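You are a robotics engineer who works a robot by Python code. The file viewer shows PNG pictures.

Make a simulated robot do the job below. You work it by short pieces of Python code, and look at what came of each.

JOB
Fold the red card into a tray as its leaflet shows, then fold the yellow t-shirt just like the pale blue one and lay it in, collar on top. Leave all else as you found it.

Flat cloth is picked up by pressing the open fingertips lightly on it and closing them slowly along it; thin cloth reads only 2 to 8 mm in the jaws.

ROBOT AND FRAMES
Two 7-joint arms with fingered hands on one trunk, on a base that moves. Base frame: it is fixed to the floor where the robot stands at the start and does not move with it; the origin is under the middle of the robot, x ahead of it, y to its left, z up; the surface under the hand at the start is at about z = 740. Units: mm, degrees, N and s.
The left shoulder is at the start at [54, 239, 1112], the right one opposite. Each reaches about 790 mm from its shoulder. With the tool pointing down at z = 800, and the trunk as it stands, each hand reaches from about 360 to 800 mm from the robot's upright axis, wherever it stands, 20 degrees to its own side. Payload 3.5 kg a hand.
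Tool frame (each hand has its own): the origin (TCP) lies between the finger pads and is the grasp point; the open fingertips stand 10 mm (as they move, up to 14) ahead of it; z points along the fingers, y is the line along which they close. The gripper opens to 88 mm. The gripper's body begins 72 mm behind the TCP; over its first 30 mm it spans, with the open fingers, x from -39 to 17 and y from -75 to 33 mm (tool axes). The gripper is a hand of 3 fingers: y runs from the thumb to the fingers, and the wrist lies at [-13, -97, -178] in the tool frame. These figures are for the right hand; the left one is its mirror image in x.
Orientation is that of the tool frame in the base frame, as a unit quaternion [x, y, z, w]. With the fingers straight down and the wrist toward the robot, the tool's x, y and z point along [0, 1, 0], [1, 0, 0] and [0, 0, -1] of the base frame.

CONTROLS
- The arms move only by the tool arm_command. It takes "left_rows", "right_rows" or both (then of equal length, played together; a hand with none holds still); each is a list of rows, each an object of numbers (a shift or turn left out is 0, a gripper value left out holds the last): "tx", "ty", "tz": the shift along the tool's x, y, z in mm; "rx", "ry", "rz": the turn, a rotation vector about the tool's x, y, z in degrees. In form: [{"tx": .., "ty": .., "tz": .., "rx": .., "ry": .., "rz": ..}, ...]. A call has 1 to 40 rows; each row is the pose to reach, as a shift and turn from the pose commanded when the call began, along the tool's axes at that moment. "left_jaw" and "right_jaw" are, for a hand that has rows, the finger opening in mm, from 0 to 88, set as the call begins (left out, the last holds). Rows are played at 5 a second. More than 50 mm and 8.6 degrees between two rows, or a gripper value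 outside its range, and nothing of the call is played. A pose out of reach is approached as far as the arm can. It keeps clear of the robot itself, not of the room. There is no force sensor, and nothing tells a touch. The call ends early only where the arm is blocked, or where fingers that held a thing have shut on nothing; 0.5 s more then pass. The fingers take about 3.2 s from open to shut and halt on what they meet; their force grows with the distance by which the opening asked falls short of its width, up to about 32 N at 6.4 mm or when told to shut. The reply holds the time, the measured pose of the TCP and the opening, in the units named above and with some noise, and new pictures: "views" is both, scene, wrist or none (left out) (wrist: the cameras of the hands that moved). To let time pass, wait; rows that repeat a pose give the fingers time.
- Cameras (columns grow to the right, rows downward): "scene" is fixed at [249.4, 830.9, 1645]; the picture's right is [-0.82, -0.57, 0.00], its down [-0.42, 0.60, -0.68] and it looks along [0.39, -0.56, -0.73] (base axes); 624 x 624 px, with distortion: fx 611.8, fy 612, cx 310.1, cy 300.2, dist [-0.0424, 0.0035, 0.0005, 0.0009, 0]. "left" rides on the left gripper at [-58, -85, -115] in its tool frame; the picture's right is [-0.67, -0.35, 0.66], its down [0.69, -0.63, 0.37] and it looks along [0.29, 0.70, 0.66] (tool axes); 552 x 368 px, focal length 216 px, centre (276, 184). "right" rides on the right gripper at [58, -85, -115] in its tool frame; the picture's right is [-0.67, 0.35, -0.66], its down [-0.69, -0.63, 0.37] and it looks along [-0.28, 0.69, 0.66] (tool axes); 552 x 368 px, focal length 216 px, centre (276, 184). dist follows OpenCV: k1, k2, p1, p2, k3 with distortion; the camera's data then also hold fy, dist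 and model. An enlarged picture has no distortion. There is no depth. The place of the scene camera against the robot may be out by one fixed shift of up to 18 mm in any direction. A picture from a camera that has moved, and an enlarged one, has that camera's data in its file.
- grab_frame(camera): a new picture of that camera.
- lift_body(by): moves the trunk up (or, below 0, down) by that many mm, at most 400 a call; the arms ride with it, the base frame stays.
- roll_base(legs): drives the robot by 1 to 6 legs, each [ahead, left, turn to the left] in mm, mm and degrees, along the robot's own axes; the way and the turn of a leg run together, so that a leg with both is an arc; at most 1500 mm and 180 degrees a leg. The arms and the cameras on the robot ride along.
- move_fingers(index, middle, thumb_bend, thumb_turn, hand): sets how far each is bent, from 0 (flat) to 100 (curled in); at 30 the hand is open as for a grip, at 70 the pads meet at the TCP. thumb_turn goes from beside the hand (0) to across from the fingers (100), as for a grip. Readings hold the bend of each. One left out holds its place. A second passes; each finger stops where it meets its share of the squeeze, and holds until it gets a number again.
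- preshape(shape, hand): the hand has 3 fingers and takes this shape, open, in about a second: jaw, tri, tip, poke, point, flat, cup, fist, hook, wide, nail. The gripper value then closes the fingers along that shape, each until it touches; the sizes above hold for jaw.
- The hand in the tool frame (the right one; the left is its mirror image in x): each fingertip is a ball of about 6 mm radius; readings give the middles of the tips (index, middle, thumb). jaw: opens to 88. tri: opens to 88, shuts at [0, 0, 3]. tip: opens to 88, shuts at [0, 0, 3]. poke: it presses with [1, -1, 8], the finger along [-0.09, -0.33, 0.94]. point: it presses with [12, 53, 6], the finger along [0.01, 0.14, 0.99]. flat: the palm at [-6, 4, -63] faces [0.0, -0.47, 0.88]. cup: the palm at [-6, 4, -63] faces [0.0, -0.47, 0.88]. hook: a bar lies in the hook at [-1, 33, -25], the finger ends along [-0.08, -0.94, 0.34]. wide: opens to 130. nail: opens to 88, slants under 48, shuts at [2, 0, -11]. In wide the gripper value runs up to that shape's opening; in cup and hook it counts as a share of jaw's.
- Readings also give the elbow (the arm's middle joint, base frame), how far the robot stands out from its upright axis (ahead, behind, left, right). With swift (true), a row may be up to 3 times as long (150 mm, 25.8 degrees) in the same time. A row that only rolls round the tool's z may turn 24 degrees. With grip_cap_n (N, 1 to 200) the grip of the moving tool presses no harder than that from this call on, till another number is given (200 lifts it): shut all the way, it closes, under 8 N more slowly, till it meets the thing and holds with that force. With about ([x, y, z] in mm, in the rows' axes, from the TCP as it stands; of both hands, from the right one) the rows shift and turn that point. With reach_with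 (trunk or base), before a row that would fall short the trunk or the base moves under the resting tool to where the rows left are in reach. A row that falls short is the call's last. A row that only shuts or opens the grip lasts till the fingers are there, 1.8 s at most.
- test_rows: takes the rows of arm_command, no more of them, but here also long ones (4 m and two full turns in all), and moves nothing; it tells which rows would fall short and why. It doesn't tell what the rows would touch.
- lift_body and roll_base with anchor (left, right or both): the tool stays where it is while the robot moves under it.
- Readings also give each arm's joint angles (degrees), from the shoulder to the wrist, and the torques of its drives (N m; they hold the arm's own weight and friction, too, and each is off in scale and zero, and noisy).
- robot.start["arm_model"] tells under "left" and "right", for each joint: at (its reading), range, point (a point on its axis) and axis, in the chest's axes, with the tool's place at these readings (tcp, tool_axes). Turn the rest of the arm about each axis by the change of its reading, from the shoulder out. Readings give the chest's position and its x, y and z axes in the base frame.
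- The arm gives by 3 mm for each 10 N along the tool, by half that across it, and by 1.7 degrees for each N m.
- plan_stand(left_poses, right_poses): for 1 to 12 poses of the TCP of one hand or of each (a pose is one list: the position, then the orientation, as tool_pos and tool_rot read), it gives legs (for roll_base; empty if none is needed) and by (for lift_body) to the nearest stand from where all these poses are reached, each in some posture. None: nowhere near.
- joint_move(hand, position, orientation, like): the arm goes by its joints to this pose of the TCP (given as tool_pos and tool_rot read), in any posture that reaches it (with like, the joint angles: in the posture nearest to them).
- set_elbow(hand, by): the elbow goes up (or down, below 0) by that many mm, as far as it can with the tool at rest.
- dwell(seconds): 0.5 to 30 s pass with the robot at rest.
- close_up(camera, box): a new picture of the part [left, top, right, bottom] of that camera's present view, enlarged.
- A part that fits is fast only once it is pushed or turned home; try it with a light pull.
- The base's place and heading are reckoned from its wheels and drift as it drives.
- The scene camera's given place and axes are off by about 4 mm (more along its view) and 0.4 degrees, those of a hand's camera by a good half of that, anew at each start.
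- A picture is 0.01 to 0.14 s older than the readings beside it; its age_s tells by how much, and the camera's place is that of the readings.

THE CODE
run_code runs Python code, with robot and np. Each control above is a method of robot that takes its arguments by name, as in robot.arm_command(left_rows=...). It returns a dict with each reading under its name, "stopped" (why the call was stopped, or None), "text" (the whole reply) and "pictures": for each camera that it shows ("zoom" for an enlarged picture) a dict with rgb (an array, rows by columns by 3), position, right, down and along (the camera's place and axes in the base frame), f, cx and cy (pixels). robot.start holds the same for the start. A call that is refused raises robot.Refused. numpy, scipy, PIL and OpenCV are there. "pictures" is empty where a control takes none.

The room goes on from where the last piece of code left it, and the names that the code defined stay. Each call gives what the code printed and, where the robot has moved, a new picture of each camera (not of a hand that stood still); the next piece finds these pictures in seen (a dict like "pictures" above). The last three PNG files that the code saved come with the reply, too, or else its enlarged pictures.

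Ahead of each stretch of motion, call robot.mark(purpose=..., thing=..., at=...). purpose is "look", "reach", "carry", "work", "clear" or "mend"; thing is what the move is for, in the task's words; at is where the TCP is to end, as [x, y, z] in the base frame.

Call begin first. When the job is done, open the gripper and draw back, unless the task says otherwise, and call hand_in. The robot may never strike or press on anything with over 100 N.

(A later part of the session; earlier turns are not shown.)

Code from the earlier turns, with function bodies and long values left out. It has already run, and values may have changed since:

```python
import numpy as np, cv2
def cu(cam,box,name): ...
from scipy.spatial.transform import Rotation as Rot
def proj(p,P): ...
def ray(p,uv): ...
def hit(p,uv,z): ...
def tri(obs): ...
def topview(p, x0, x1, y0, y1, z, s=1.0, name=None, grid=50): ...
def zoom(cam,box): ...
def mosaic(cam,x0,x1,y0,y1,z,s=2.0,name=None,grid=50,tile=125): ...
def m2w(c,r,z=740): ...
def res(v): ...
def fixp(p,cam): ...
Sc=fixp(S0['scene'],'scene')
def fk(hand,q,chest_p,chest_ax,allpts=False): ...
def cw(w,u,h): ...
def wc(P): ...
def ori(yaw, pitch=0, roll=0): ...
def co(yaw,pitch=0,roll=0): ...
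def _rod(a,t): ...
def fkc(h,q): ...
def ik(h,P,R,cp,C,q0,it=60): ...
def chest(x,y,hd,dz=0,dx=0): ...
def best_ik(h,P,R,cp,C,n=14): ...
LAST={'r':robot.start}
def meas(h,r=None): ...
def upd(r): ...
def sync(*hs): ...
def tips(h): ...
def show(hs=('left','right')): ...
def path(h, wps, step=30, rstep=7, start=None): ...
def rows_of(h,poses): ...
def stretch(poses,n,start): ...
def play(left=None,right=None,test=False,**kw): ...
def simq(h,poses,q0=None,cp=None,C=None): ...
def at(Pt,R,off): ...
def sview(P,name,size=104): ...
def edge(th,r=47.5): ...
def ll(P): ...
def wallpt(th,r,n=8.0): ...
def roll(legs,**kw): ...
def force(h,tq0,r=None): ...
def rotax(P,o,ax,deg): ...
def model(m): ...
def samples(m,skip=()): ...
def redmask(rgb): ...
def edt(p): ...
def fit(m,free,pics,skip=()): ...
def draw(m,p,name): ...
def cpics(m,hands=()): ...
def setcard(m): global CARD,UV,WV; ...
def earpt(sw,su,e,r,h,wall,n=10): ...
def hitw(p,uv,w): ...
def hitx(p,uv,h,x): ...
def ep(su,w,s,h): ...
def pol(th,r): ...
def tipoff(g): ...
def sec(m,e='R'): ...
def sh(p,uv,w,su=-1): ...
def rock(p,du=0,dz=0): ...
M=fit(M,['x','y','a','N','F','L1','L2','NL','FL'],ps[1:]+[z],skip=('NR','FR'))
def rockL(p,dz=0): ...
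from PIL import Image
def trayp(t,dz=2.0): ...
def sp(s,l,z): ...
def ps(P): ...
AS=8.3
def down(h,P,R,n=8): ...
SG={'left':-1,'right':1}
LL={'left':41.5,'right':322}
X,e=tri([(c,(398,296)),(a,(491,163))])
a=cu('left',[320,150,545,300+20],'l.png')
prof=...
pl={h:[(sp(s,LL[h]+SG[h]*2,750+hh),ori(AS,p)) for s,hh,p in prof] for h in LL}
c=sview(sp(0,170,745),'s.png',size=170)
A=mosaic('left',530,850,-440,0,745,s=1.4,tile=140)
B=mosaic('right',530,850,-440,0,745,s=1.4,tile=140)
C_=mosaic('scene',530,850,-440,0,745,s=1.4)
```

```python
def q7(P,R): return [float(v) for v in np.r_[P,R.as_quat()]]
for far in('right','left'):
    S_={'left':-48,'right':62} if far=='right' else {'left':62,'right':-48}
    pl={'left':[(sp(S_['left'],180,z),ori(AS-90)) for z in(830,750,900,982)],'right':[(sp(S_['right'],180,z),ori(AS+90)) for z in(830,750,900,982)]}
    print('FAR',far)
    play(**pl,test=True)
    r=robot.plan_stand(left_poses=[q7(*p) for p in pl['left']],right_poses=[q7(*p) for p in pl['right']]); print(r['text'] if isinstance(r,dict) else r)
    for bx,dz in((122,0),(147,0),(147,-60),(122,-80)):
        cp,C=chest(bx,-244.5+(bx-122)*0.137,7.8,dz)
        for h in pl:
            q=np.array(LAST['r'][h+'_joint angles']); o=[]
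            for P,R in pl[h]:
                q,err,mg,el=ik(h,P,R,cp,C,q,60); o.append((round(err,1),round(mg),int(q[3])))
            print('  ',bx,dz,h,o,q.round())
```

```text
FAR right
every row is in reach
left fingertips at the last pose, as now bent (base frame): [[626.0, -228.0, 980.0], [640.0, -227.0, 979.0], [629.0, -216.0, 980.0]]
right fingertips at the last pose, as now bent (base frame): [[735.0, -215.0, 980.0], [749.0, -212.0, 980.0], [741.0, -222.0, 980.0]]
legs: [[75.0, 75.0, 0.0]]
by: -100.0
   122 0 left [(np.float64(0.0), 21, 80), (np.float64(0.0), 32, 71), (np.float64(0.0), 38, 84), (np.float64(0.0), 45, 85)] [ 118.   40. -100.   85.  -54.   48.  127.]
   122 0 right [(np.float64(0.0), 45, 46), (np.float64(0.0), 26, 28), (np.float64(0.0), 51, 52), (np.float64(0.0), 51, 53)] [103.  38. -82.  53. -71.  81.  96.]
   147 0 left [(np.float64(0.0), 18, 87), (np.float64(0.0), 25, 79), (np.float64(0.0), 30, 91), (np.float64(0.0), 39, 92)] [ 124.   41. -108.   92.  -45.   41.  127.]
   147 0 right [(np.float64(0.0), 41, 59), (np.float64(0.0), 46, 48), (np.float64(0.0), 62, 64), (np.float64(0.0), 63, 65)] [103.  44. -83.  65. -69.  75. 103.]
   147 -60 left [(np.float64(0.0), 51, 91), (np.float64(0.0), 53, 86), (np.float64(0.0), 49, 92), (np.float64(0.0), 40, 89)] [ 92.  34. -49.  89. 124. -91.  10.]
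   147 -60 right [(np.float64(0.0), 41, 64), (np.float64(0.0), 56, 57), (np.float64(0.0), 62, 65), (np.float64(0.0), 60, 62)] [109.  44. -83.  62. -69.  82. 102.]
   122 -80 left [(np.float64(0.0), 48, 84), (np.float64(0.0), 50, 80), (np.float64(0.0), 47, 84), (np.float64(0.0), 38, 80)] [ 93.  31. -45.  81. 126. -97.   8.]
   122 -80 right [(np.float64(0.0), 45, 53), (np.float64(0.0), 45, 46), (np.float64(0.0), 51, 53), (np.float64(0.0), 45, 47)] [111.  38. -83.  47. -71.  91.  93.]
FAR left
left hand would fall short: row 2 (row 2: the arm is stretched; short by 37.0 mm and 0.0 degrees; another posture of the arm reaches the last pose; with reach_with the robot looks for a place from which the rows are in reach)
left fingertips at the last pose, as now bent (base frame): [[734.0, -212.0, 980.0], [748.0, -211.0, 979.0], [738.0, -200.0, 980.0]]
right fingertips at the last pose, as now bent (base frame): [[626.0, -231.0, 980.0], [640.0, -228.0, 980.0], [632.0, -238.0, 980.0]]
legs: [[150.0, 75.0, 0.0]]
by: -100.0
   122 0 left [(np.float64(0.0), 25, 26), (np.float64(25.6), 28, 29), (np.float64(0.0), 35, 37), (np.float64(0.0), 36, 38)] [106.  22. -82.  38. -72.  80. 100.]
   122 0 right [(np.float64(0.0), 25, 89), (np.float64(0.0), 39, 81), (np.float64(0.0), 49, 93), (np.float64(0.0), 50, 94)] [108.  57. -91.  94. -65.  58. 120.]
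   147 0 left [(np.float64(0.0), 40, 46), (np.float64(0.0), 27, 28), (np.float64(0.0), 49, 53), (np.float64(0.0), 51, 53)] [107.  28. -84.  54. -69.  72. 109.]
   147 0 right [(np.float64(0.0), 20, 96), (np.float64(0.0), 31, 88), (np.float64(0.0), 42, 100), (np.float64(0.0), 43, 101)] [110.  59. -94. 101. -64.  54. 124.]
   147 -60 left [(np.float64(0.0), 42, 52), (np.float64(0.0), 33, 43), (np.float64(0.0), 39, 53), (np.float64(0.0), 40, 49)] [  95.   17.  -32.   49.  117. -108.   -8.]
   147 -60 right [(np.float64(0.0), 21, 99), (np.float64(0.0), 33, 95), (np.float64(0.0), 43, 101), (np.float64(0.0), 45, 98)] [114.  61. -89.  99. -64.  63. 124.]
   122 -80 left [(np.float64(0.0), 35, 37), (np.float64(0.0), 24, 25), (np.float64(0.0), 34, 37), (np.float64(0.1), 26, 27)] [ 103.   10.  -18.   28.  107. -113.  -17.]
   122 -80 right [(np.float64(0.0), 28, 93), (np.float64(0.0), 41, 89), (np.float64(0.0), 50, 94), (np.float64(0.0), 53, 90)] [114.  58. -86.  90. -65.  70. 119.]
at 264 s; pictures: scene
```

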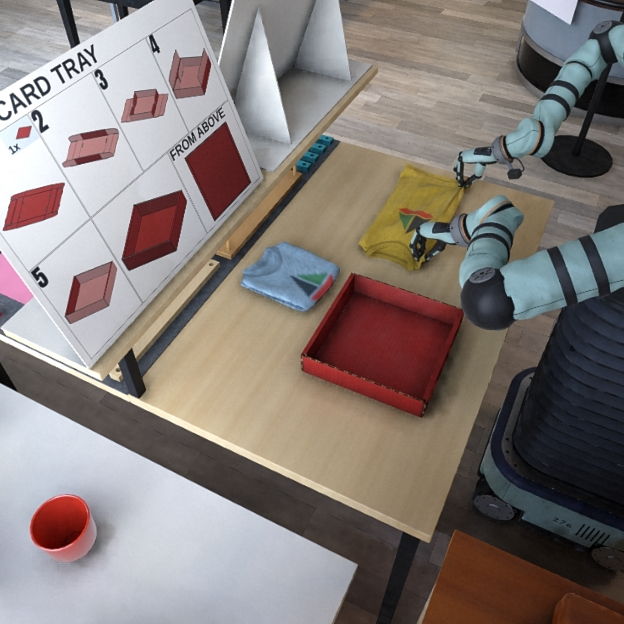

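```python
prof=[(-54,755.5,11),(-57,756,9),(-60,756.5,7),(-63,758,5),(-65,763,3),(-66,776,2)]
YW={'left':AS-90,'right':AS+87}; S_={'left':-48,'right':62}
pl={}
for h in LL:
    p=[(sp(s,LL[h]+SG[h]*2,z),ori(AS,pp)) for s,z,pp in prof]
    l0=LL[h]+SG[h]*2; n=12
    for i in range(1,n+1):
        t=i/n; u=t*t*(3-2*t)*0.5+0.5*t
        p.append((sp(-66+(S_[h]+66)*u,l0+(180-l0)*u,776+56*(1-(1-t)**3)),ori(AS+(YW[h]-AS)*t,2)))
    pl[h]=p
tst={h:pl[h]+path(h,[(sp(S_[h],180,750),ori(YW[h],2)),(sp(S_[h]-10,150,985),ori(YW[h],0))],step=40,start=pl[h][-1]) for h in pl}
r=play(**tst,test=True)
for h in pl:
    for (q,err,mg,el),(P,R) in list(zip(simq(h,tst[h]),tst[h]))[5::3]: print(h,P.round(),q.round(),round(err,1),round(mg),el.round())
if 'every row is in reach' in r['text']:
    robot.mark(purpose='reach',thing='yellow t-shirt, middle of the strip',at=[float(v) for v in pl['left'][-1][0]])
    play(**pl,left_jaw=42,right_jaw=42); show()
    c=sview(sp(0,170,745),'s.png',size=170)
    A=mosaic('left',530,850,-440,0,745,s=1.4,tile=140)
    B=mosaic('right',530,850,-440,0,745,s=1.4,tile=140)
    C_=mosaic('scene',530,850,-440,0,745,s=1.4)
    Image.fromarray(np.concatenate([A,B,C_],1)).save('m.png')
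```

```text
every row is in reach
left fingertips at the last pose, as now bent (base frame): [[611.0, -200.0, 982.0], [625.0, -199.0, 981.0], [615.0, -187.0, 982.0]]
right fingertips at the last pose, as now bent (base frame): [[721.0, -186.0, 983.0], [735.0, -184.0, 983.0], [727.0, -194.0, 983.0]]
left [593. -91. 776.] [ 66.  45. -77. 114.  53. -96. 120.] 0.0 30 [ 398.  174. 1004.]
left [ 601. -118.  808.] [ 72.  49. -77. 115.  54. -76.  94.] 0.0 29 [ 405.  183. 1038.]
left [ 612. -159.  825.] [ 79.  47. -79. 109.  62. -57.  63.] 0.0 35 [ 423.  169. 1061.]
left [ 623. -199.  831.] [ 85.  42. -84.  97.  85. -43.  23.] 0.0 47 [ 446.  137. 1081.]
left [ 631. -227.  832.] [ 85.  34. -79.  82. 116. -51. -20.] 0.0 48 [ 459.  101. 1066.]
left [ 631. -227.  750.] [ 77.  28. -80.  73. 112. -47. -30.] 0.0 51 [ 449.   83. 1013.]
left [ 624. -213.  868.] [ 88.  38. -79.  88. 118. -54. -16.] 0.0 46 [ 456.  117. 1092.]
left [ 617. -199.  985.] [100.  46. -75.  92. 130. -65.  -9.] 0.0 34 [ 449.  133. 1163.]
right [ 634. -372.  776.] [ 73.  65. -90. 120.  45. -73. 116.] 0.0 24 [ 478. -651. 1078.]
right [ 655. -339.  808.] [ 82.  66. -93. 115.  50. -51.  86.] 0.0 29 [ 487. -644. 1111.]
right [ 687. -292.  825.] [  95.   59. -104.  101.   72.  -27.   44.] 0.0 43 [ 514. -597. 1145.]
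right [ 718. -244.  831.] [ 91.  48. -94.  80. 125. -36. -22.] 0.0 39 [ 532. -552. 1114.]
right [ 740. -211.  832.] [ 86.  33. -80.  52. 144. -66. -49.] 0.0 20 [ 540. -483. 1072.]
right [ 740. -211.  750.] [ 80.  24. -78.  36. 144. -66. -61.] 0.0 20 [ 527. -447. 1022.]
right [ 733. -197.  868.] [ 91.  35. -81.  56. 144. -66. -43.] 0.0 20 [ 544. -483. 1096.]
right [ 726. -183.  985.] [103.  38. -81.  59. 149. -75. -31.] 0.0 15 [ 543. -480. 1165.]
t 268.4 stopped None
left pos [ 631.1 -227.1  832.5] card [ 263.7 -432.1   93.5] dev [ 0.1 -0.1  0.5] [-0.3  0.   0.2] w 41.9 bend [50.0, 51.0, 51.0, 100.0] elb [456.0, 105.0, 1060.0]
    q [ 84.  34. -77.  84. 114. -53. -18.] tq [13.67, 2.74, 5.6, 0.97, 0.2, 0.39, 0.11] tips [[-4.5, 27.3, 4.2], [8.8, 26.5, 3.3], [0.3, -28.3, 3.7]]
right pos [ 739.7 -210.8  831.8] card [ 367.2 -395.4   92.8] dev [-0.1  0.4 -0.2] [-0.1  0.1 -0. ] w 42.8 bend [51.0, 51.0, 50.0, 100.0] elb [539.0, -488.0, 1071.0]
    q [ 86.  34. -78.  54. 141. -66. -47.] tq [16.23, 4.37, 4.36, -0.01, 0.24, 0.37, 0.07] tips [[4.9, 27.5, 2.8], [-8.4, 26.9, 2.5], [0.6, -28.2, 1.8]]
at 268 s; pictures: scene, right, left, s.png, m.png
```

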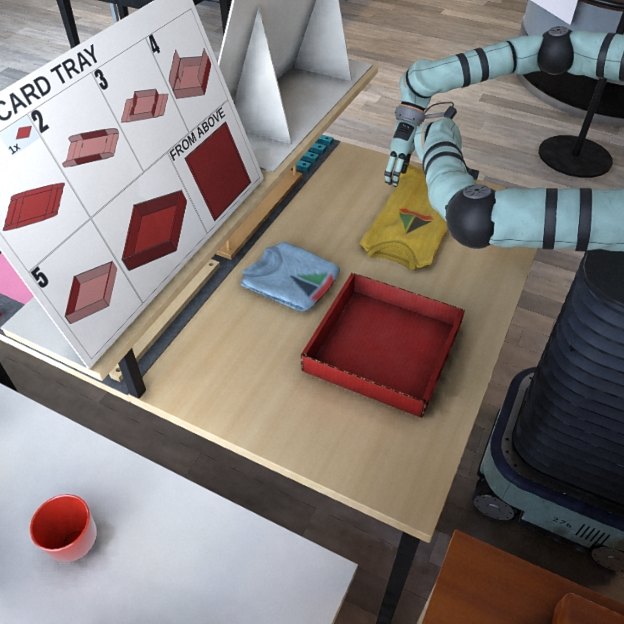

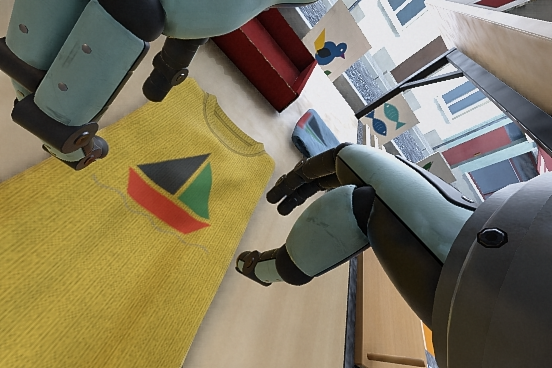

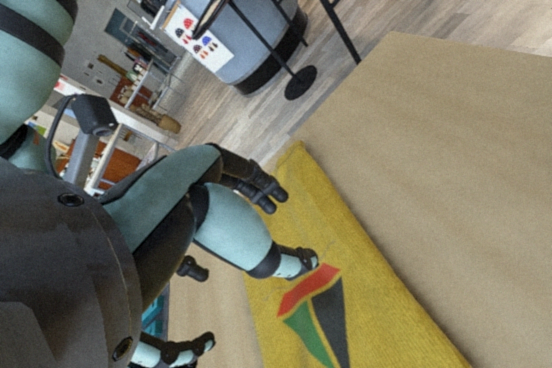

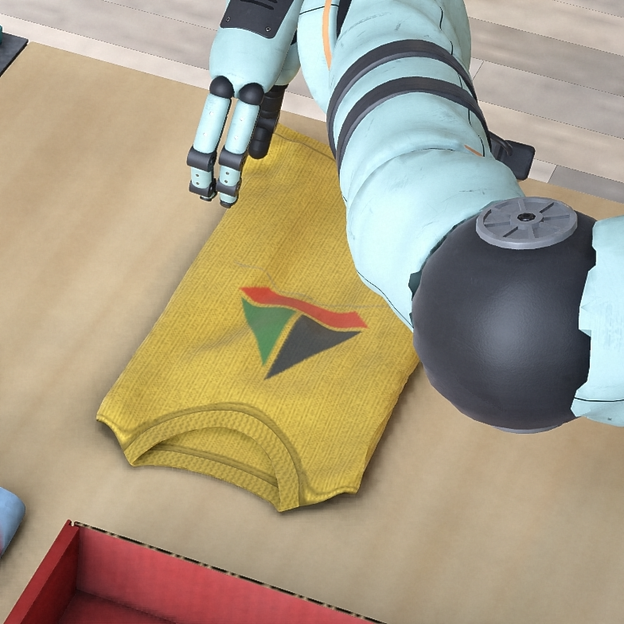

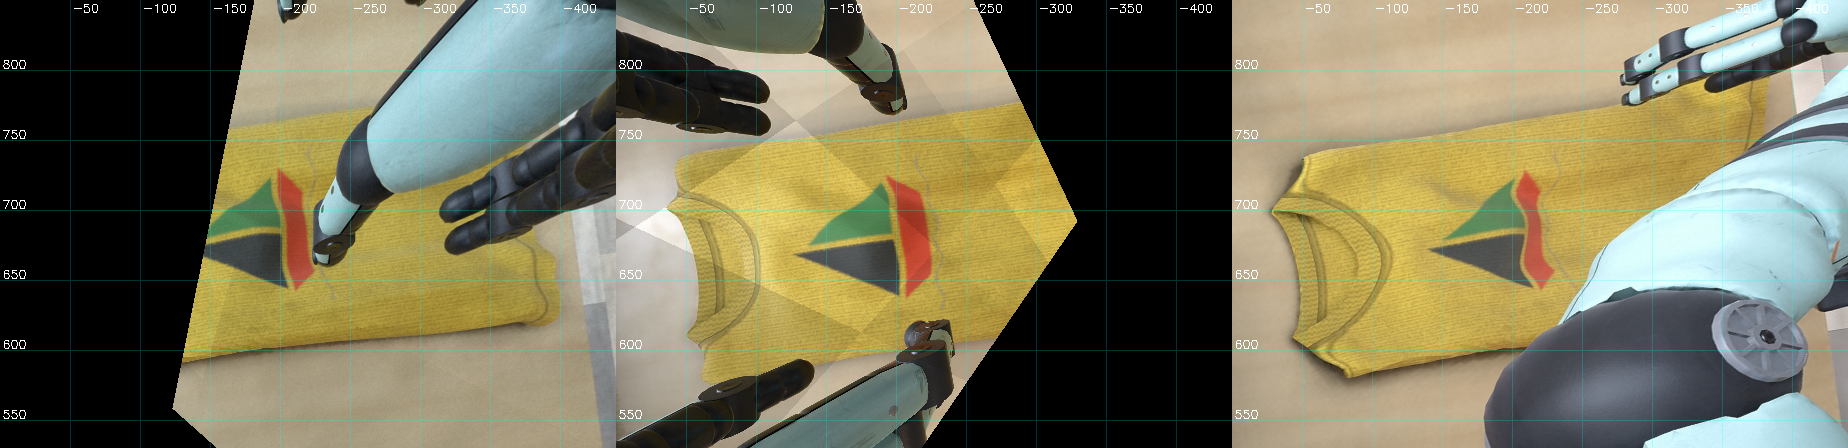

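```python
S_={'left':-52,'right':59}; LM=181
pl={h:[(sp(S_[h],LM,z),ori(YW[h],2)) for z in(815,792,772,760,754,750.5)] for h in S_}
robot.mark(purpose='reach',thing='yellow t-shirt, pinch the middle of the strip',at=[float(v) for v in pl['left'][-1][0]])
play(**pl); show()
for h in LL: print(h,[ps(t).round(1) for t in tips(h)])
a=cu('left',[200,130,440,290],'l.png'); b=cu('right',[112,130,352,290],'r.png')
Image.fromarray(np.concatenate([a['rgb'],b['rgb']],1)).save('lr.png')
```

```text
t 270.1 stopped None
left pos [ 626.7 -228.6  753.6] card [ 259.7 -434.4   14.6] dev [-0.5  0.   3.1] [-0.2  0.   0.3] w 42.2 bend [51.0, 51.0, 51.0, 100.0] elb [448.0, 88.0, 1013.0]
    q [ 76.  28. -79.  76. 110. -47. -26.] tq [10.26, 1.85, 1.99, 0.82, -0.01, -0.17, 0.02] tips [[-4.7, 26.9, 3.1], [8.8, 26.5, 3.3], [-0.2, -28.4, 1.6]]
right pos [ 737.3 -211.8  752.8] card [ 365.  -396.8   13.8] dev [0.3 0.8 2.3] [-0.4  0.  -0.1] w 43.2 bend [51.0, 51.0, 50.0, 100.0] elb [527.0, -459.0, 1021.0]
    q [ 79.  26. -75.  41. 139. -65. -57.] tq [12.59, 2.57, 1.76, 0.02, -0.09, 0.0, 0.02] tips [[4.9, 27.5, 2.8], [-8.4, 26.9, 2.5], [0.1, -28.3, 1.9]]
left [array([-57. , 207.9, 751.5]), array([-43.5, 207.5, 751.3]), array([-52.8, 152.6, 750.9])]
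right [array([ 56. , 152.5, 750.8]), array([ 69.3, 153.8, 751. ]), array([ 57.8, 208.5, 750.1])]
at 270 s; pictures: scene, right, left, l.png, r.png, lr.png
```

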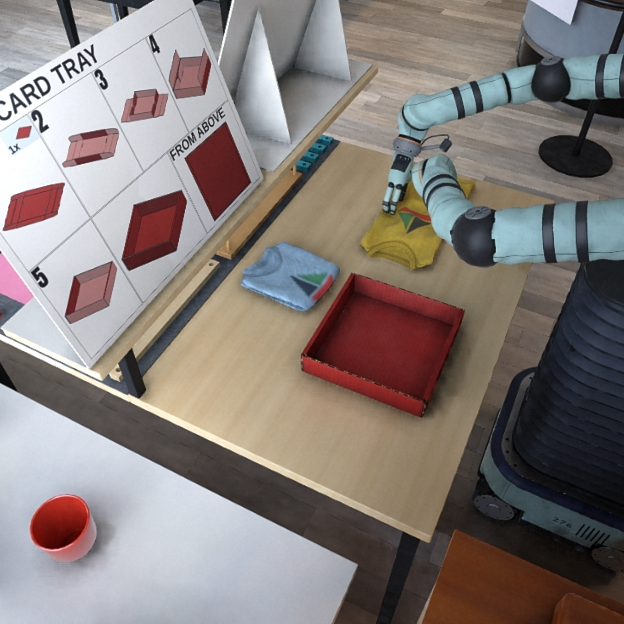

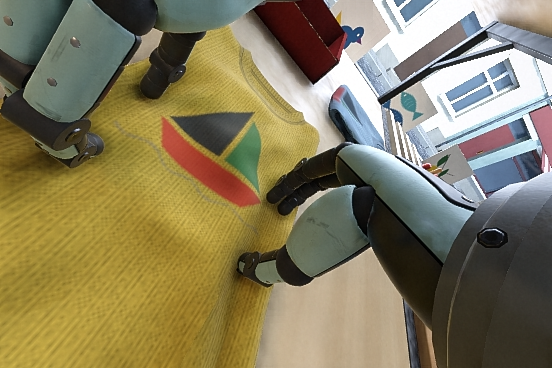

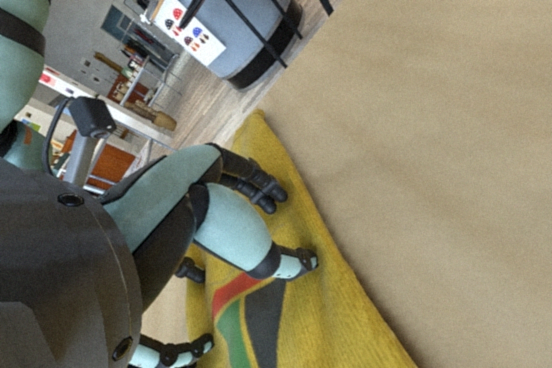

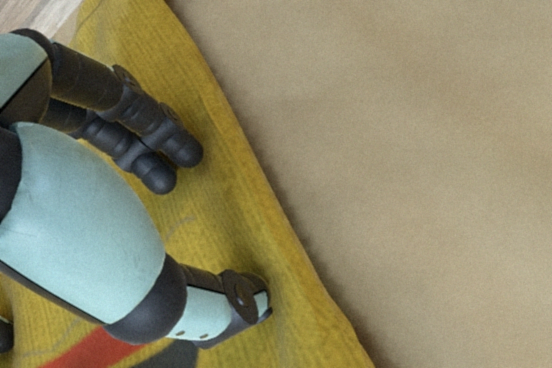

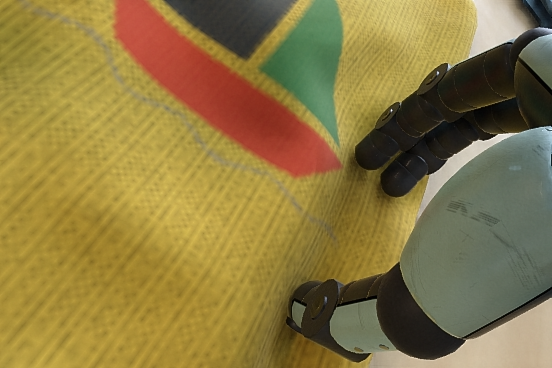

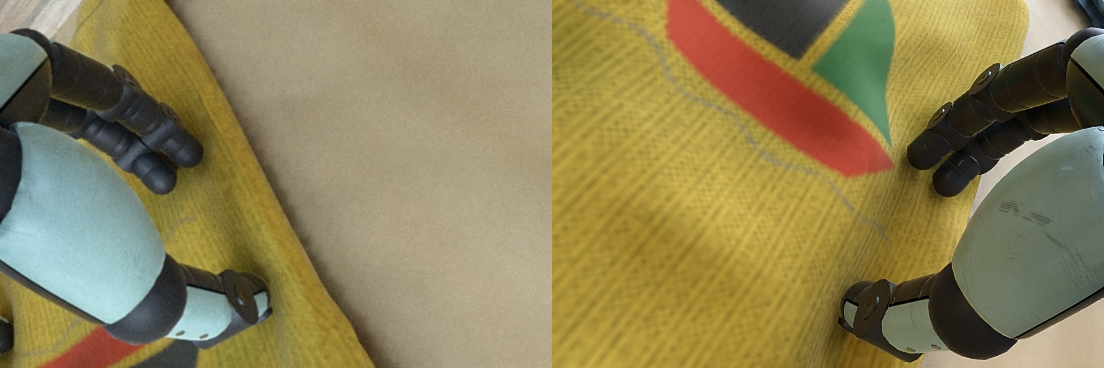

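```python
SH={'left':17,'right':25}; Z0={'left':750.8,'right':750.0}
pl={h:[(sp(S_[h],LM-SH[h]*min(1,max(0,(i-0.3)/7.7)),Z0[h]+0.5*i/9),ori(YW[h],2.0)) for i in range(1,10)] for h in S_}
robot.mark(purpose='reach',thing='yellow t-shirt, pinch the middle of the strip',at=[float(v) for v in pl['left'][-1][0]])
play(**pl,left_jaw=0,right_jaw=0); show()
for h in LL: print(h,[ps(t).round(1) for t in tips(h)])
a=cu('left',[200,130,440,290],'l.png'); b=cu('right',[112,130,352,290],'r.png')
Image.fromarray(np.concatenate([a['rgb'],b['rgb']],1)).save('lr.png')
c=sview(sp(0,150,745),'s.png',size=150)
```

```text
t 272.5 stopped None
left pos [ 625.  -212.6  754.3] card [ 254.9 -419.1   15.3] dev [ 0.3 -0.8  3. ] [-0.3 -0.1  0.3] w 0.0 bend [70.0, 70.0, 66.0, 100.0] elb [443.0, 103.0, 1013.0]
    q [ 76.  31. -78.  78. 110. -48. -27.] tq [9.84, 3.56, 2.33, 0.71, -0.24, -0.18, 0.04] tips [[-5.6, 2.5, 3.5], [9.4, 3.3, 3.5], [0.3, -12.1, 3.5]]
right pos [ 734.8 -187.   753.1] card [ 357.8 -373.    14.1] dev [1.4 0.8 2.6] [-0.4 -0.1 -0.1] w 1.4 bend [71.0, 72.0, 63.0, 100.0] elb [526.0, -437.0, 1020.0]
    q [ 80.  22. -75.  38. 138. -65. -56.] tq [11.98, 2.45, 1.57, 0.51, -0.08, 0.18, -0.02] tips [[4.5, -0.4, 2.3], [-8.6, 1.1, 2.6], [-1.1, -14.5, 3.4]]
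left [array([-57.4, 167.5, 750.9]), array([-42.4, 168.2, 750.9]), array([-51.6, 152.9, 750.3])]
right [array([ 56. , 155.5, 750.8]), array([ 69.2, 154.7, 750.5]), array([ 60.8, 169.8, 749.3])]
at 273 s; pictures: scene, right, left, r.png, lr.png, s.png
```

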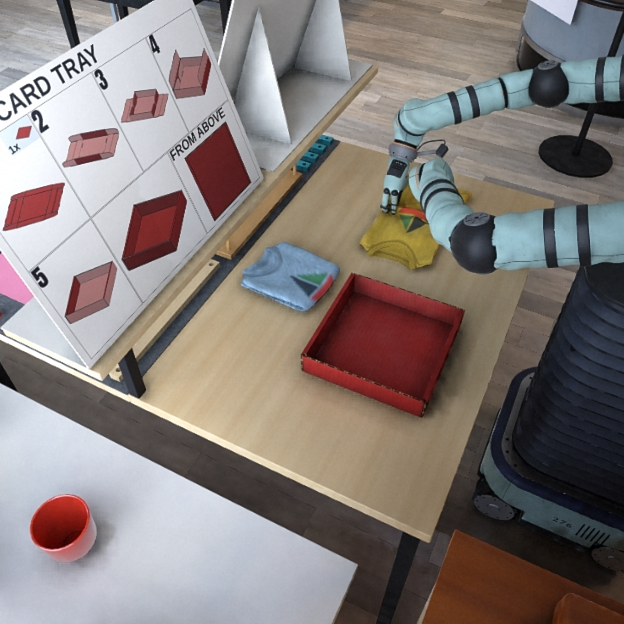

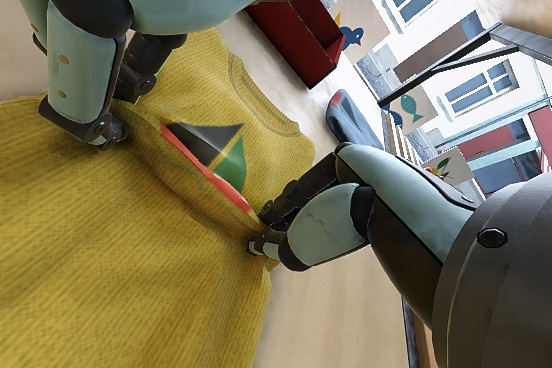

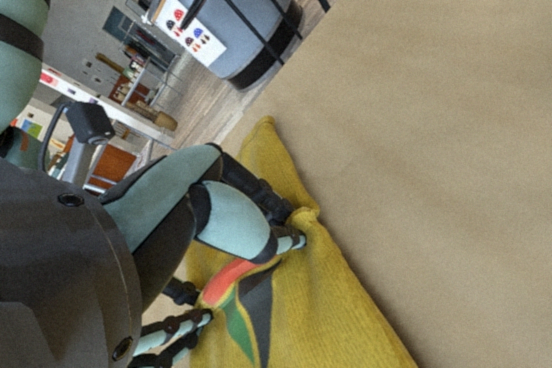

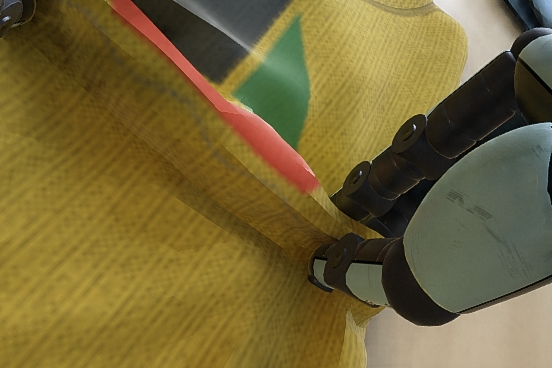

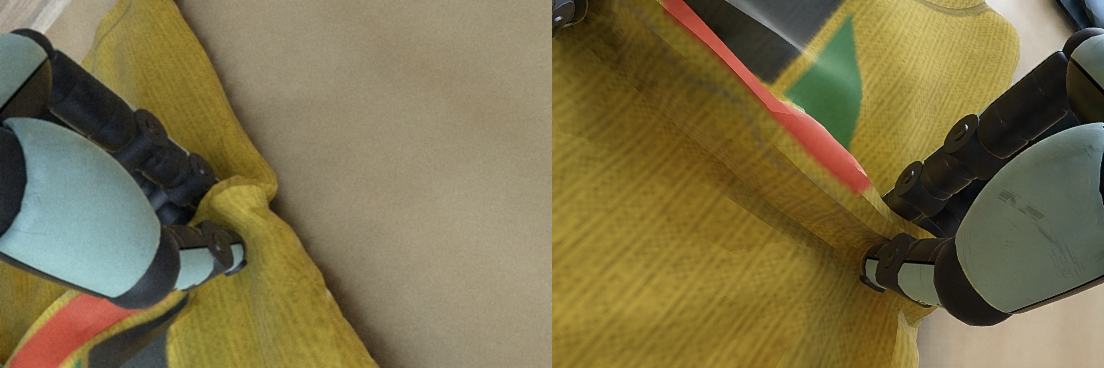

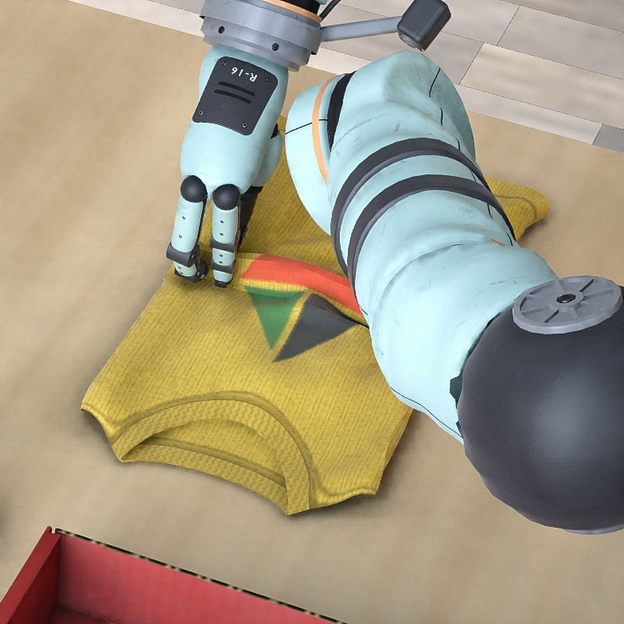

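```python
prof=[(0,4,0),(3,14,0),(10,30,0),(22,52,0),(38,76,-1),(57,100,-3),(78,122,-7),(100,144,-14),(121,166,-26),(140,188,-41),(157,206,-56),(170,217,-68),(178,221,-74)]
L0={h:LM-SH[h] for h in S_}
PLIFT={h:[(sp(S_[h]+ds+SG[h]*1.5*min(1,hh/50),L0[h]-d,751+hh),ori(YW[h],2*max(0,1-hh/76))) for d,hh,ds in prof] for h in S_}
r=play(**PLIFT,test=True)
if 'every row is in reach' in r['text']:
    robot.mark(purpose='carry',thing='yellow t-shirt, folded in half, to the tray',at=[float(v) for v in PLIFT['left'][-1][0]])
    play(**{h:PLIFT[h][:5] for h in S_}); show()
    a=cu('left',[200,68,552,368-65],'l.png'); b=cu('right',[0,68,352,303],'r.png')
    Image.fromarray(np.concatenate([a['rgb'],b['rgb']],1)).save('lr.png')
    c=sview(sp(0,130,775),'s.png',size=150)
```

```text
every row is in reach
left fingertips at the last pose, as now bent (base frame): [[518.0, -49.0, 969.0], [533.0, -48.0, 967.0], [522.0, -34.0, 969.0]]
right fingertips at the last pose, as now bent (base frame): [[631.0, -22.0, 969.0], [645.0, -20.0, 969.0], [637.0, -36.0, 969.0]]
t 276.5 stopped None
left pos [ 616.5 -173.7  827.5] card [ 239.2 -382.5   88.5] dev [-0.3  0.8  0.5] [-0.2  0.2 -0. ] w 0.0 bend [70.0, 70.0, 66.0, 100.0] elb [438.0, 146.0, 1065.0]
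    q [ 82.  42. -77.  91. 114. -54. -19.] tq [12.76, 3.07, 5.43, 0.83, 0.26, 0.35, 0.05] tips [[-6.4, 0.8, 2.8], [8.8, 1.5, 4.7], [0.3, -12.1, 3.5]]
right pos [ 728.4 -150.1  827.2] card [ 344.5 -338.    88.2] dev [-0.   0.1  0.2] [ 0.1  0.1 -0.3] w 0.0 bend [71.0, 71.0, 65.0, 100.0] elb [537.0, -437.0, 1064.0]
    q [ 87.  25. -76.  48. 135. -66. -42.] tq [15.68, 3.89, 4.28, -0.23, 0.35, 0.26, -0.02] tips [[4.5, -0.4, 2.3], [-8.6, 1.1, 2.6], [-0.1, -13.9, 3.1]]
at 277 s; pictures: scene, right, left, r.png, lr.png, s.png
```

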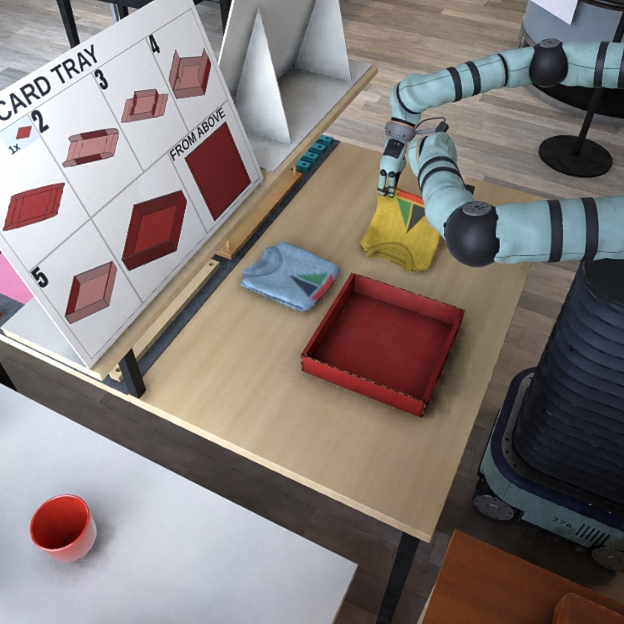

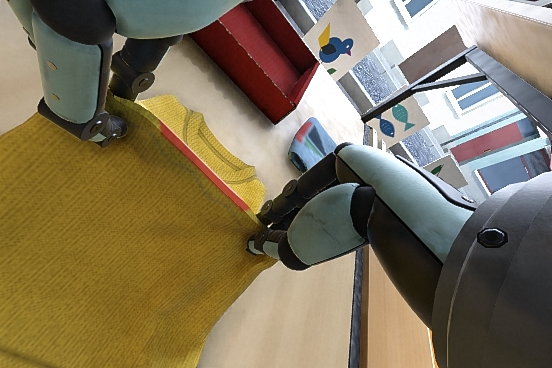

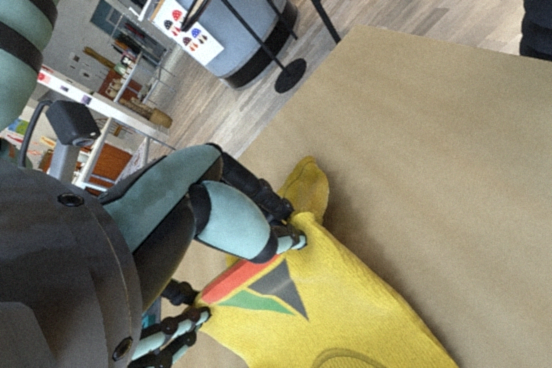

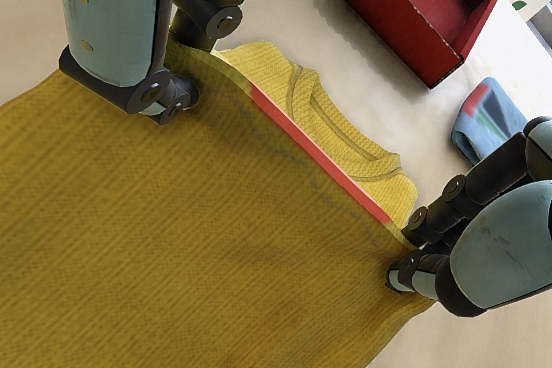

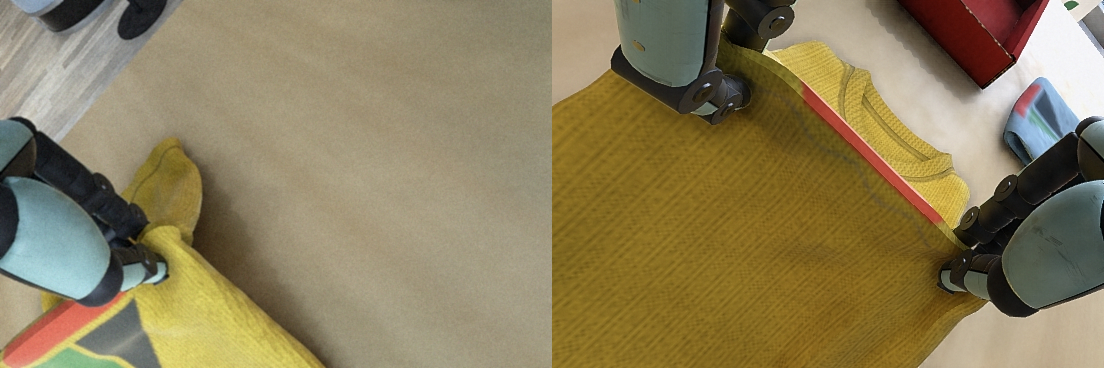

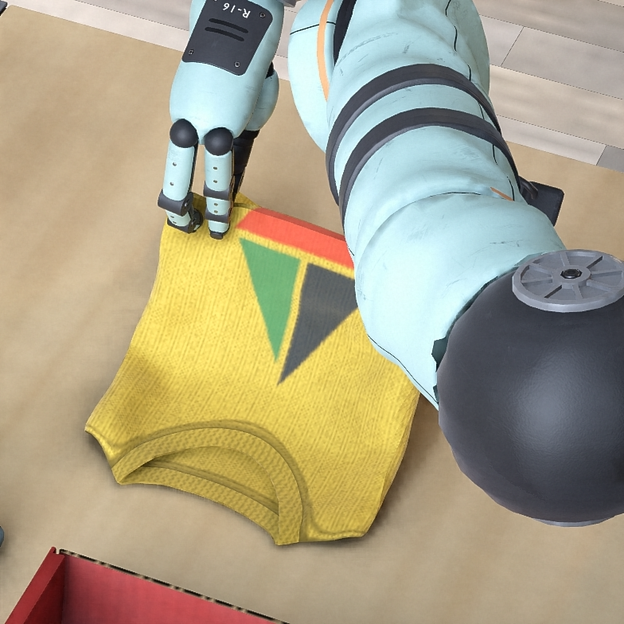

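```python
robot.mark(purpose='carry',thing='yellow t-shirt, folded in half, to the tray',at=[float(v) for v in PLIFT['left'][-1][0]])
play(**{h:PLIFT[h][5:] for h in S_}); show()
c=sview(sp(-60,-30,870),'s.png',size=220)
c=sview(sp(-60,-30,870),'s.png',size=220)
a=robot.grab_frame(camera='left')['pictures']['left']; b=robot.grab_frame(camera='right')['pictures']['right']
Image.fromarray(np.concatenate([cv2.resize(a['rgb'],None,fx=1.6,fy=1.6),cv2.resize(b['rgb'],None,fx=1.6,fy=1.6)],1)).save('lr.png')
```

```text
t 279.2 stopped None
left pos [523.3 -45.8 971.9] card [ 123.3 -274.7  232.9] dev [-1.   0.8 -0.1] [-0.2  0.2 -0. ] w 0.0 bend [70.0, 70.0, 66.0, 100.0] elb [325.0, 263.0, 1162.0]
    q [ 86.  78. -68. 120. 135. -65. -17.] tq [9.75, 3.19, 5.11, -0.56, 0.27, 0.32, 0.09] tips [[-6.4, 0.8, 2.8], [8.8, 1.5, 4.7], [0.3, -12.1, 3.5]]
right pos [635.7 -21.7 972.1] card [ 229.  -229.6  233.1] dev [-0.3  0.5  0.1] [ 0.1  0.1 -0.3] w 0.0 bend [71.0, 71.0, 65.0, 100.0] elb [530.0, -379.0, 1165.0]
    q [108.  20. -81.  61. 136. -62. -14.] tq [14.87, 5.11, 5.01, -1.24, 0.19, 0.4, 0.01] tips [[4.5, -0.4, 2.3], [-8.6, 1.1, 2.6], [-0.1, -13.9, 3.1]]
at 280 s; pictures: scene, right, left, s.png, lr.png
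```

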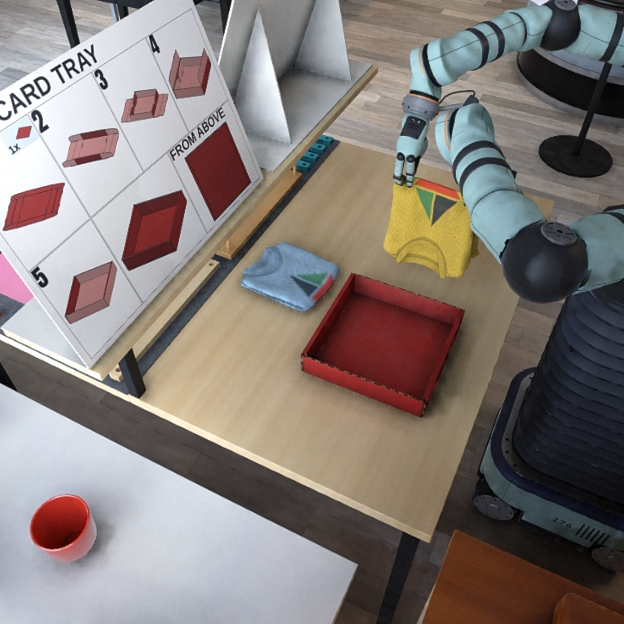

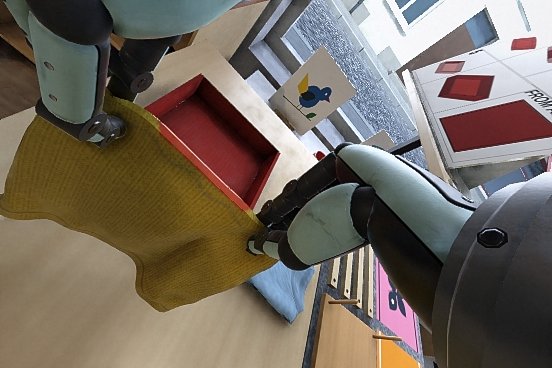

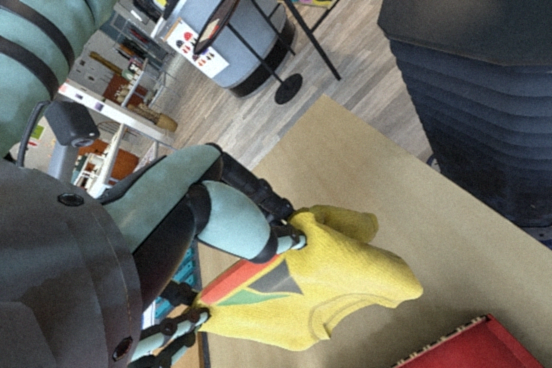

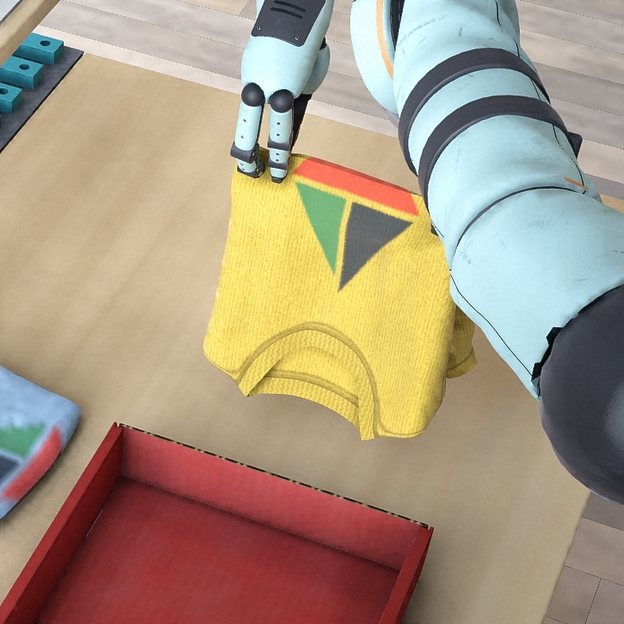

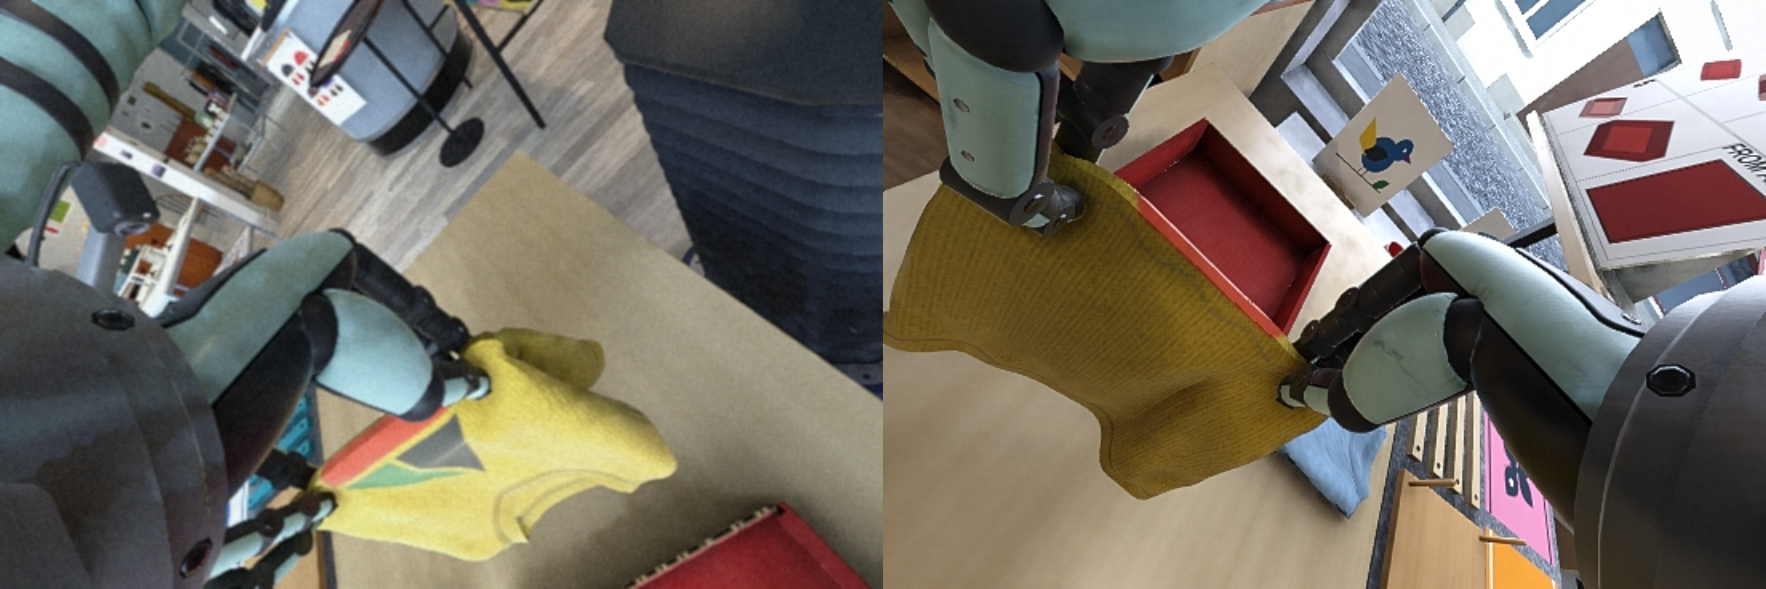

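```python
c=sview(sp(-70,-35,850),'s.png',size=130)
a=cu('left',[270,190,510,368-8],'l.png'); b=cu('right',[0,140,300,340],'r.png')
Mt=dict(M); Mt.update(x=550,y=165,a=98,L1=90,L2=90,L3=90,N=90,F=90,NL=90,FL=90)
pics=cpics(Mt)
Mt=fit(Mt,['x','y','a'],pics,skip=('NR','FR','NL','FL'))
print(ps(np.array([Mt['x'],Mt['y'],741])))
Image.fromarray(c['rgb']).save('s.png');Image.fromarray(a['rgb']).save('l.png');Image.fromarray(b['rgb']).save('r.png')
```

```text
{'x': 544.0, 'y': 164.2, 'a': 98.3} inl 0.19
[ -77.57 -219.74  741.  ]
at 280 s; pictures: s.png, l.png, r.png
```

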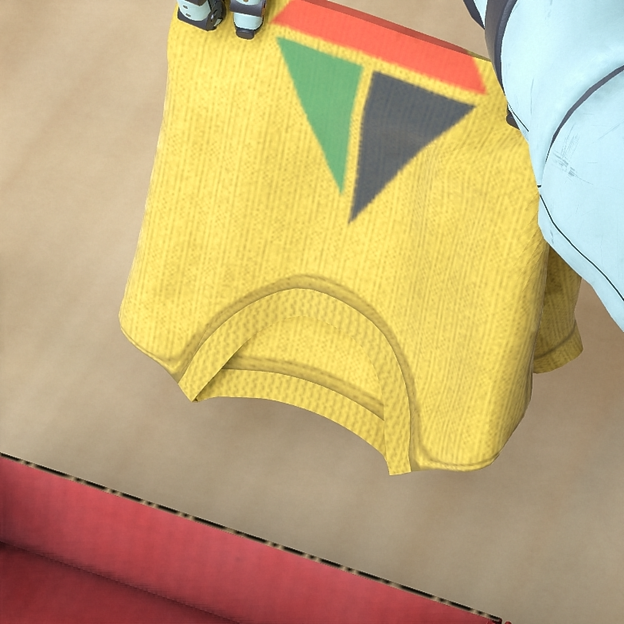

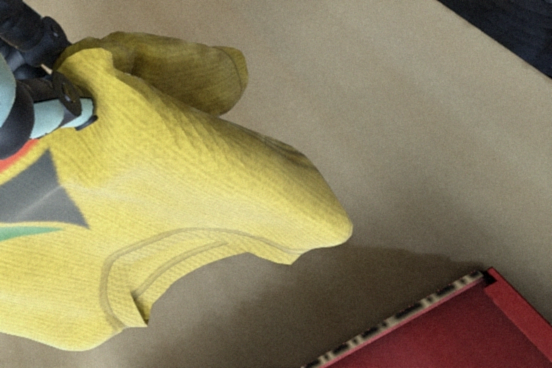

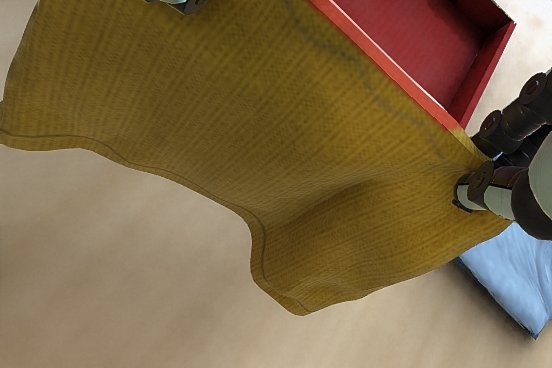

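```python
for nm,o in dict(neartip=[(c,(400,474)),(a,(292,264))],fartip=[(c,(195,401)),(a,(147,326))],nearsh=[(c,(497,457)),(a,(350,238))],farsh=[(c,(121,326)),(a,(75,351))],hemnear=[(c,(582,352)),(a,(244,55))],sail=[(c,(350,224)),(a,(90,227))],traycorner=[(c,(503,620)),(a,(489,270))]).items():
    X,e=tri(o); print(nm,ps(X).round(),np.round(e,1))
for uv in((0,145),(80,148),(160,175),(245,225),(252,275),(300,315),(365,297)):
    print('hem',uv,[ps(hit(b,uv,z)).round()[:2] for z in(825,835)])
print('pinch',[ps(tips(h).mean(0)).round() for h in S_])
print('tray far-left top corner',ps(hit(b,(516,23),789)).round())
im=mosaic('scene',400,720,10,330,788,s=2.5,name='t.png')
```

```text
neartip [-122.  -74.  818.] [2.4 2.4]
fartip [-33. -63. 810.] [0.9 0.9]
nearsh [-156.  -79.  848.] [4.2 4.2]
farsh [  3. -58. 832.] [0.4 0.4]
hemnear [-169.   10.  833.] [1.7 1.7]
sail [-78. -36. 901.] [0.1 0.1]
traycorner [-180. -106.  791.] [1. 1.]
hem (0, 145) [array([-154.,   30.]), array([-151.,   31.])]
hem (80, 148) [array([-134.,   17.]), array([-132.,   19.])]
hem (160, 175) [array([-103.,   10.]), array([-102.,   12.])]
hem (245, 225) [array([-56.,  10.]), array([-57.,  12.])]
hem (252, 275) [array([-37.,  28.]), array([-38.,  29.])]
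hem (300, 315) [array([-4., 33.]), array([-6., 34.])]
hem (365, 297) [array([25., 11.]), array([21., 12.])]
pinch [array([-128.,  -18.,  968.]), array([-13., -18., 969.])]
tray far-left top corner [  44. -333.  789.]
at 280 s; pictures: t.png
```

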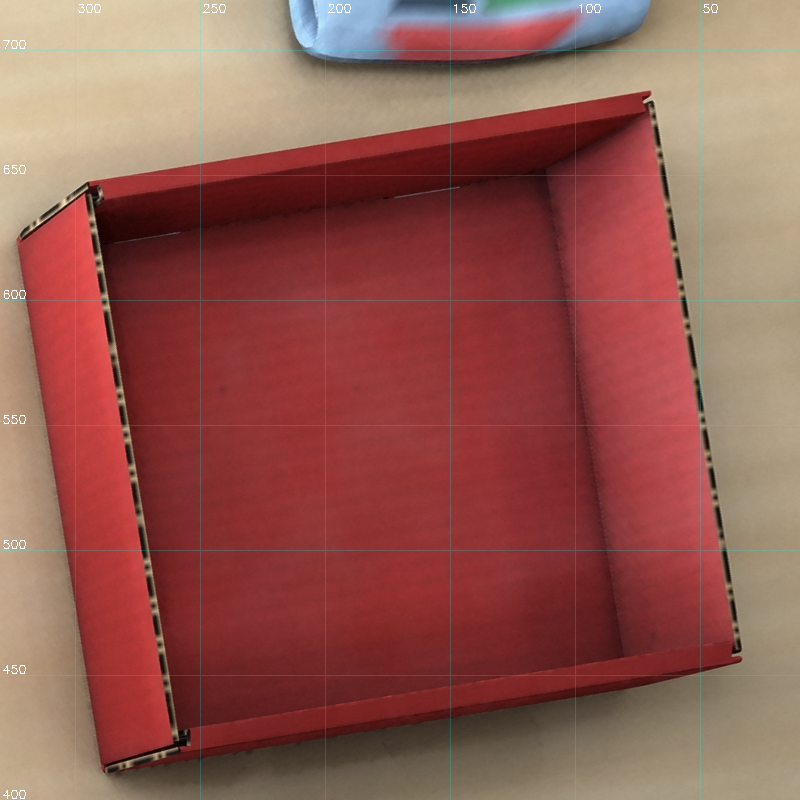

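```python
pb=fixp(cu('scene',[440,420,624,604],'base.png'),'scene')
bx,by,bh=122.1,-244.5,7.8
def brel(P): return Rot.from_euler('z',-bh,degrees=True).apply(P-[bx,by,0])
print(LAST['r']['stands out'],LAST['r']['robot x, y, heading'])
for uv,z in(((495,521),0),((495,507),55),((606,568),0),((479,472),100),((479,472),200),((560,535),60)):
    print(uv,z,brel(hit(Sc,uv,z)).round())
prof=[(-397,972),(-397,945),(-396,918),(-372,902),(-346,893),(-320,888),(-295,880),(-272,866),(-252,847),(-236,826),(-222,806),(-208,790),(-192,779),(-174,772),(-154,769)]
for lb in(-175,-190):
    B=sp(-552,lb,0); cp,C=chest(B[0],B[1],8.3); print('base',B.round())
    for h,s,dl in(('left',-127,4),('right',-13,-6)):
        q=np.array(LAST['r'][h+'_joint angles']); o=[]
        for l,z in prof:
            q,err,mg,el=ik(h,sp(s,l+dl,z),ori(YW[h]),cp,C,q,25); o.append((round(float(err)),round(mg),int(q[3]),int(q[5]),int(el[2])))
        print('  ',h,o[::2],q.round(),el.round())
```

```text
[600.0, 260.0, 540.0, 300.0] [122.1, -244.3, 7.8]
(495, 521) 0 [140. 195.   0.]
(495, 507) 55 [155. 185.  55.]
(606, 568) 0 [-159.  189.    0.]
(479, 472) 100 [226. 131. 100.]
(479, 472) 200 [229. 191. 200.]
(560, 535) 60 [-19. 187.  60.]
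base [81. 51.  0.]
   left [(0, 19, 115, -73, 1155), (0, 28, 115, -71, 1111), (0, 28, 116, -71, 1071), (0, 28, 116, -71, 1046), (0, 31, 113, -70, 1015), (0, 36, 108, -68, 984), (0, 40, 103, -67, 962), (0, 45, 98, -67, 951)] [ 59.  33. -61.  99.  90. -68.  -5.] [349. 428. 951.]
   right [(0, 17, 24, -77, 1131), (0, 14, 24, -75, 1095), (0, 26, 48, -78, 1047), (0, 34, 61, -80, 1021), (0, 39, 67, -80, 993), (0, 41, 68, -79, 968), (0, 44, 69, -78, 951), (0, 47, 72, -80, 942)] [ 59.  24. -42.  72.  98. -81. -24.] [ 445. -194.  942.]
base [79. 66.  0.]
   left [(0, 21, 116, -72, 1153), (0, 28, 116, -70, 1108), (0, 27, 116, -70, 1070), (0, 28, 115, -70, 1046), (0, 32, 112, -69, 1016), (0, 37, 107, -67, 985), (0, 42, 102, -66, 963), (0, 47, 97, -67, 952)] [ 61.  31. -62.  97.  89. -67.  -4.] [354. 431. 952.]
   right [(0, 23, 35, -75, 1127), (0, 20, 35, -76, 1083), (0, 29, 53, -78, 1043), (0, 37, 64, -81, 1019), (0, 42, 70, -81, 991), (0, 43, 70, -80, 965), (0, 45, 71, -79, 949), (0, 49, 73, -81, 940)] [ 58.  26. -41.  73.  99. -82. -25.] [ 441. -190.  941.]
at 280 s; pictures: base.png
```

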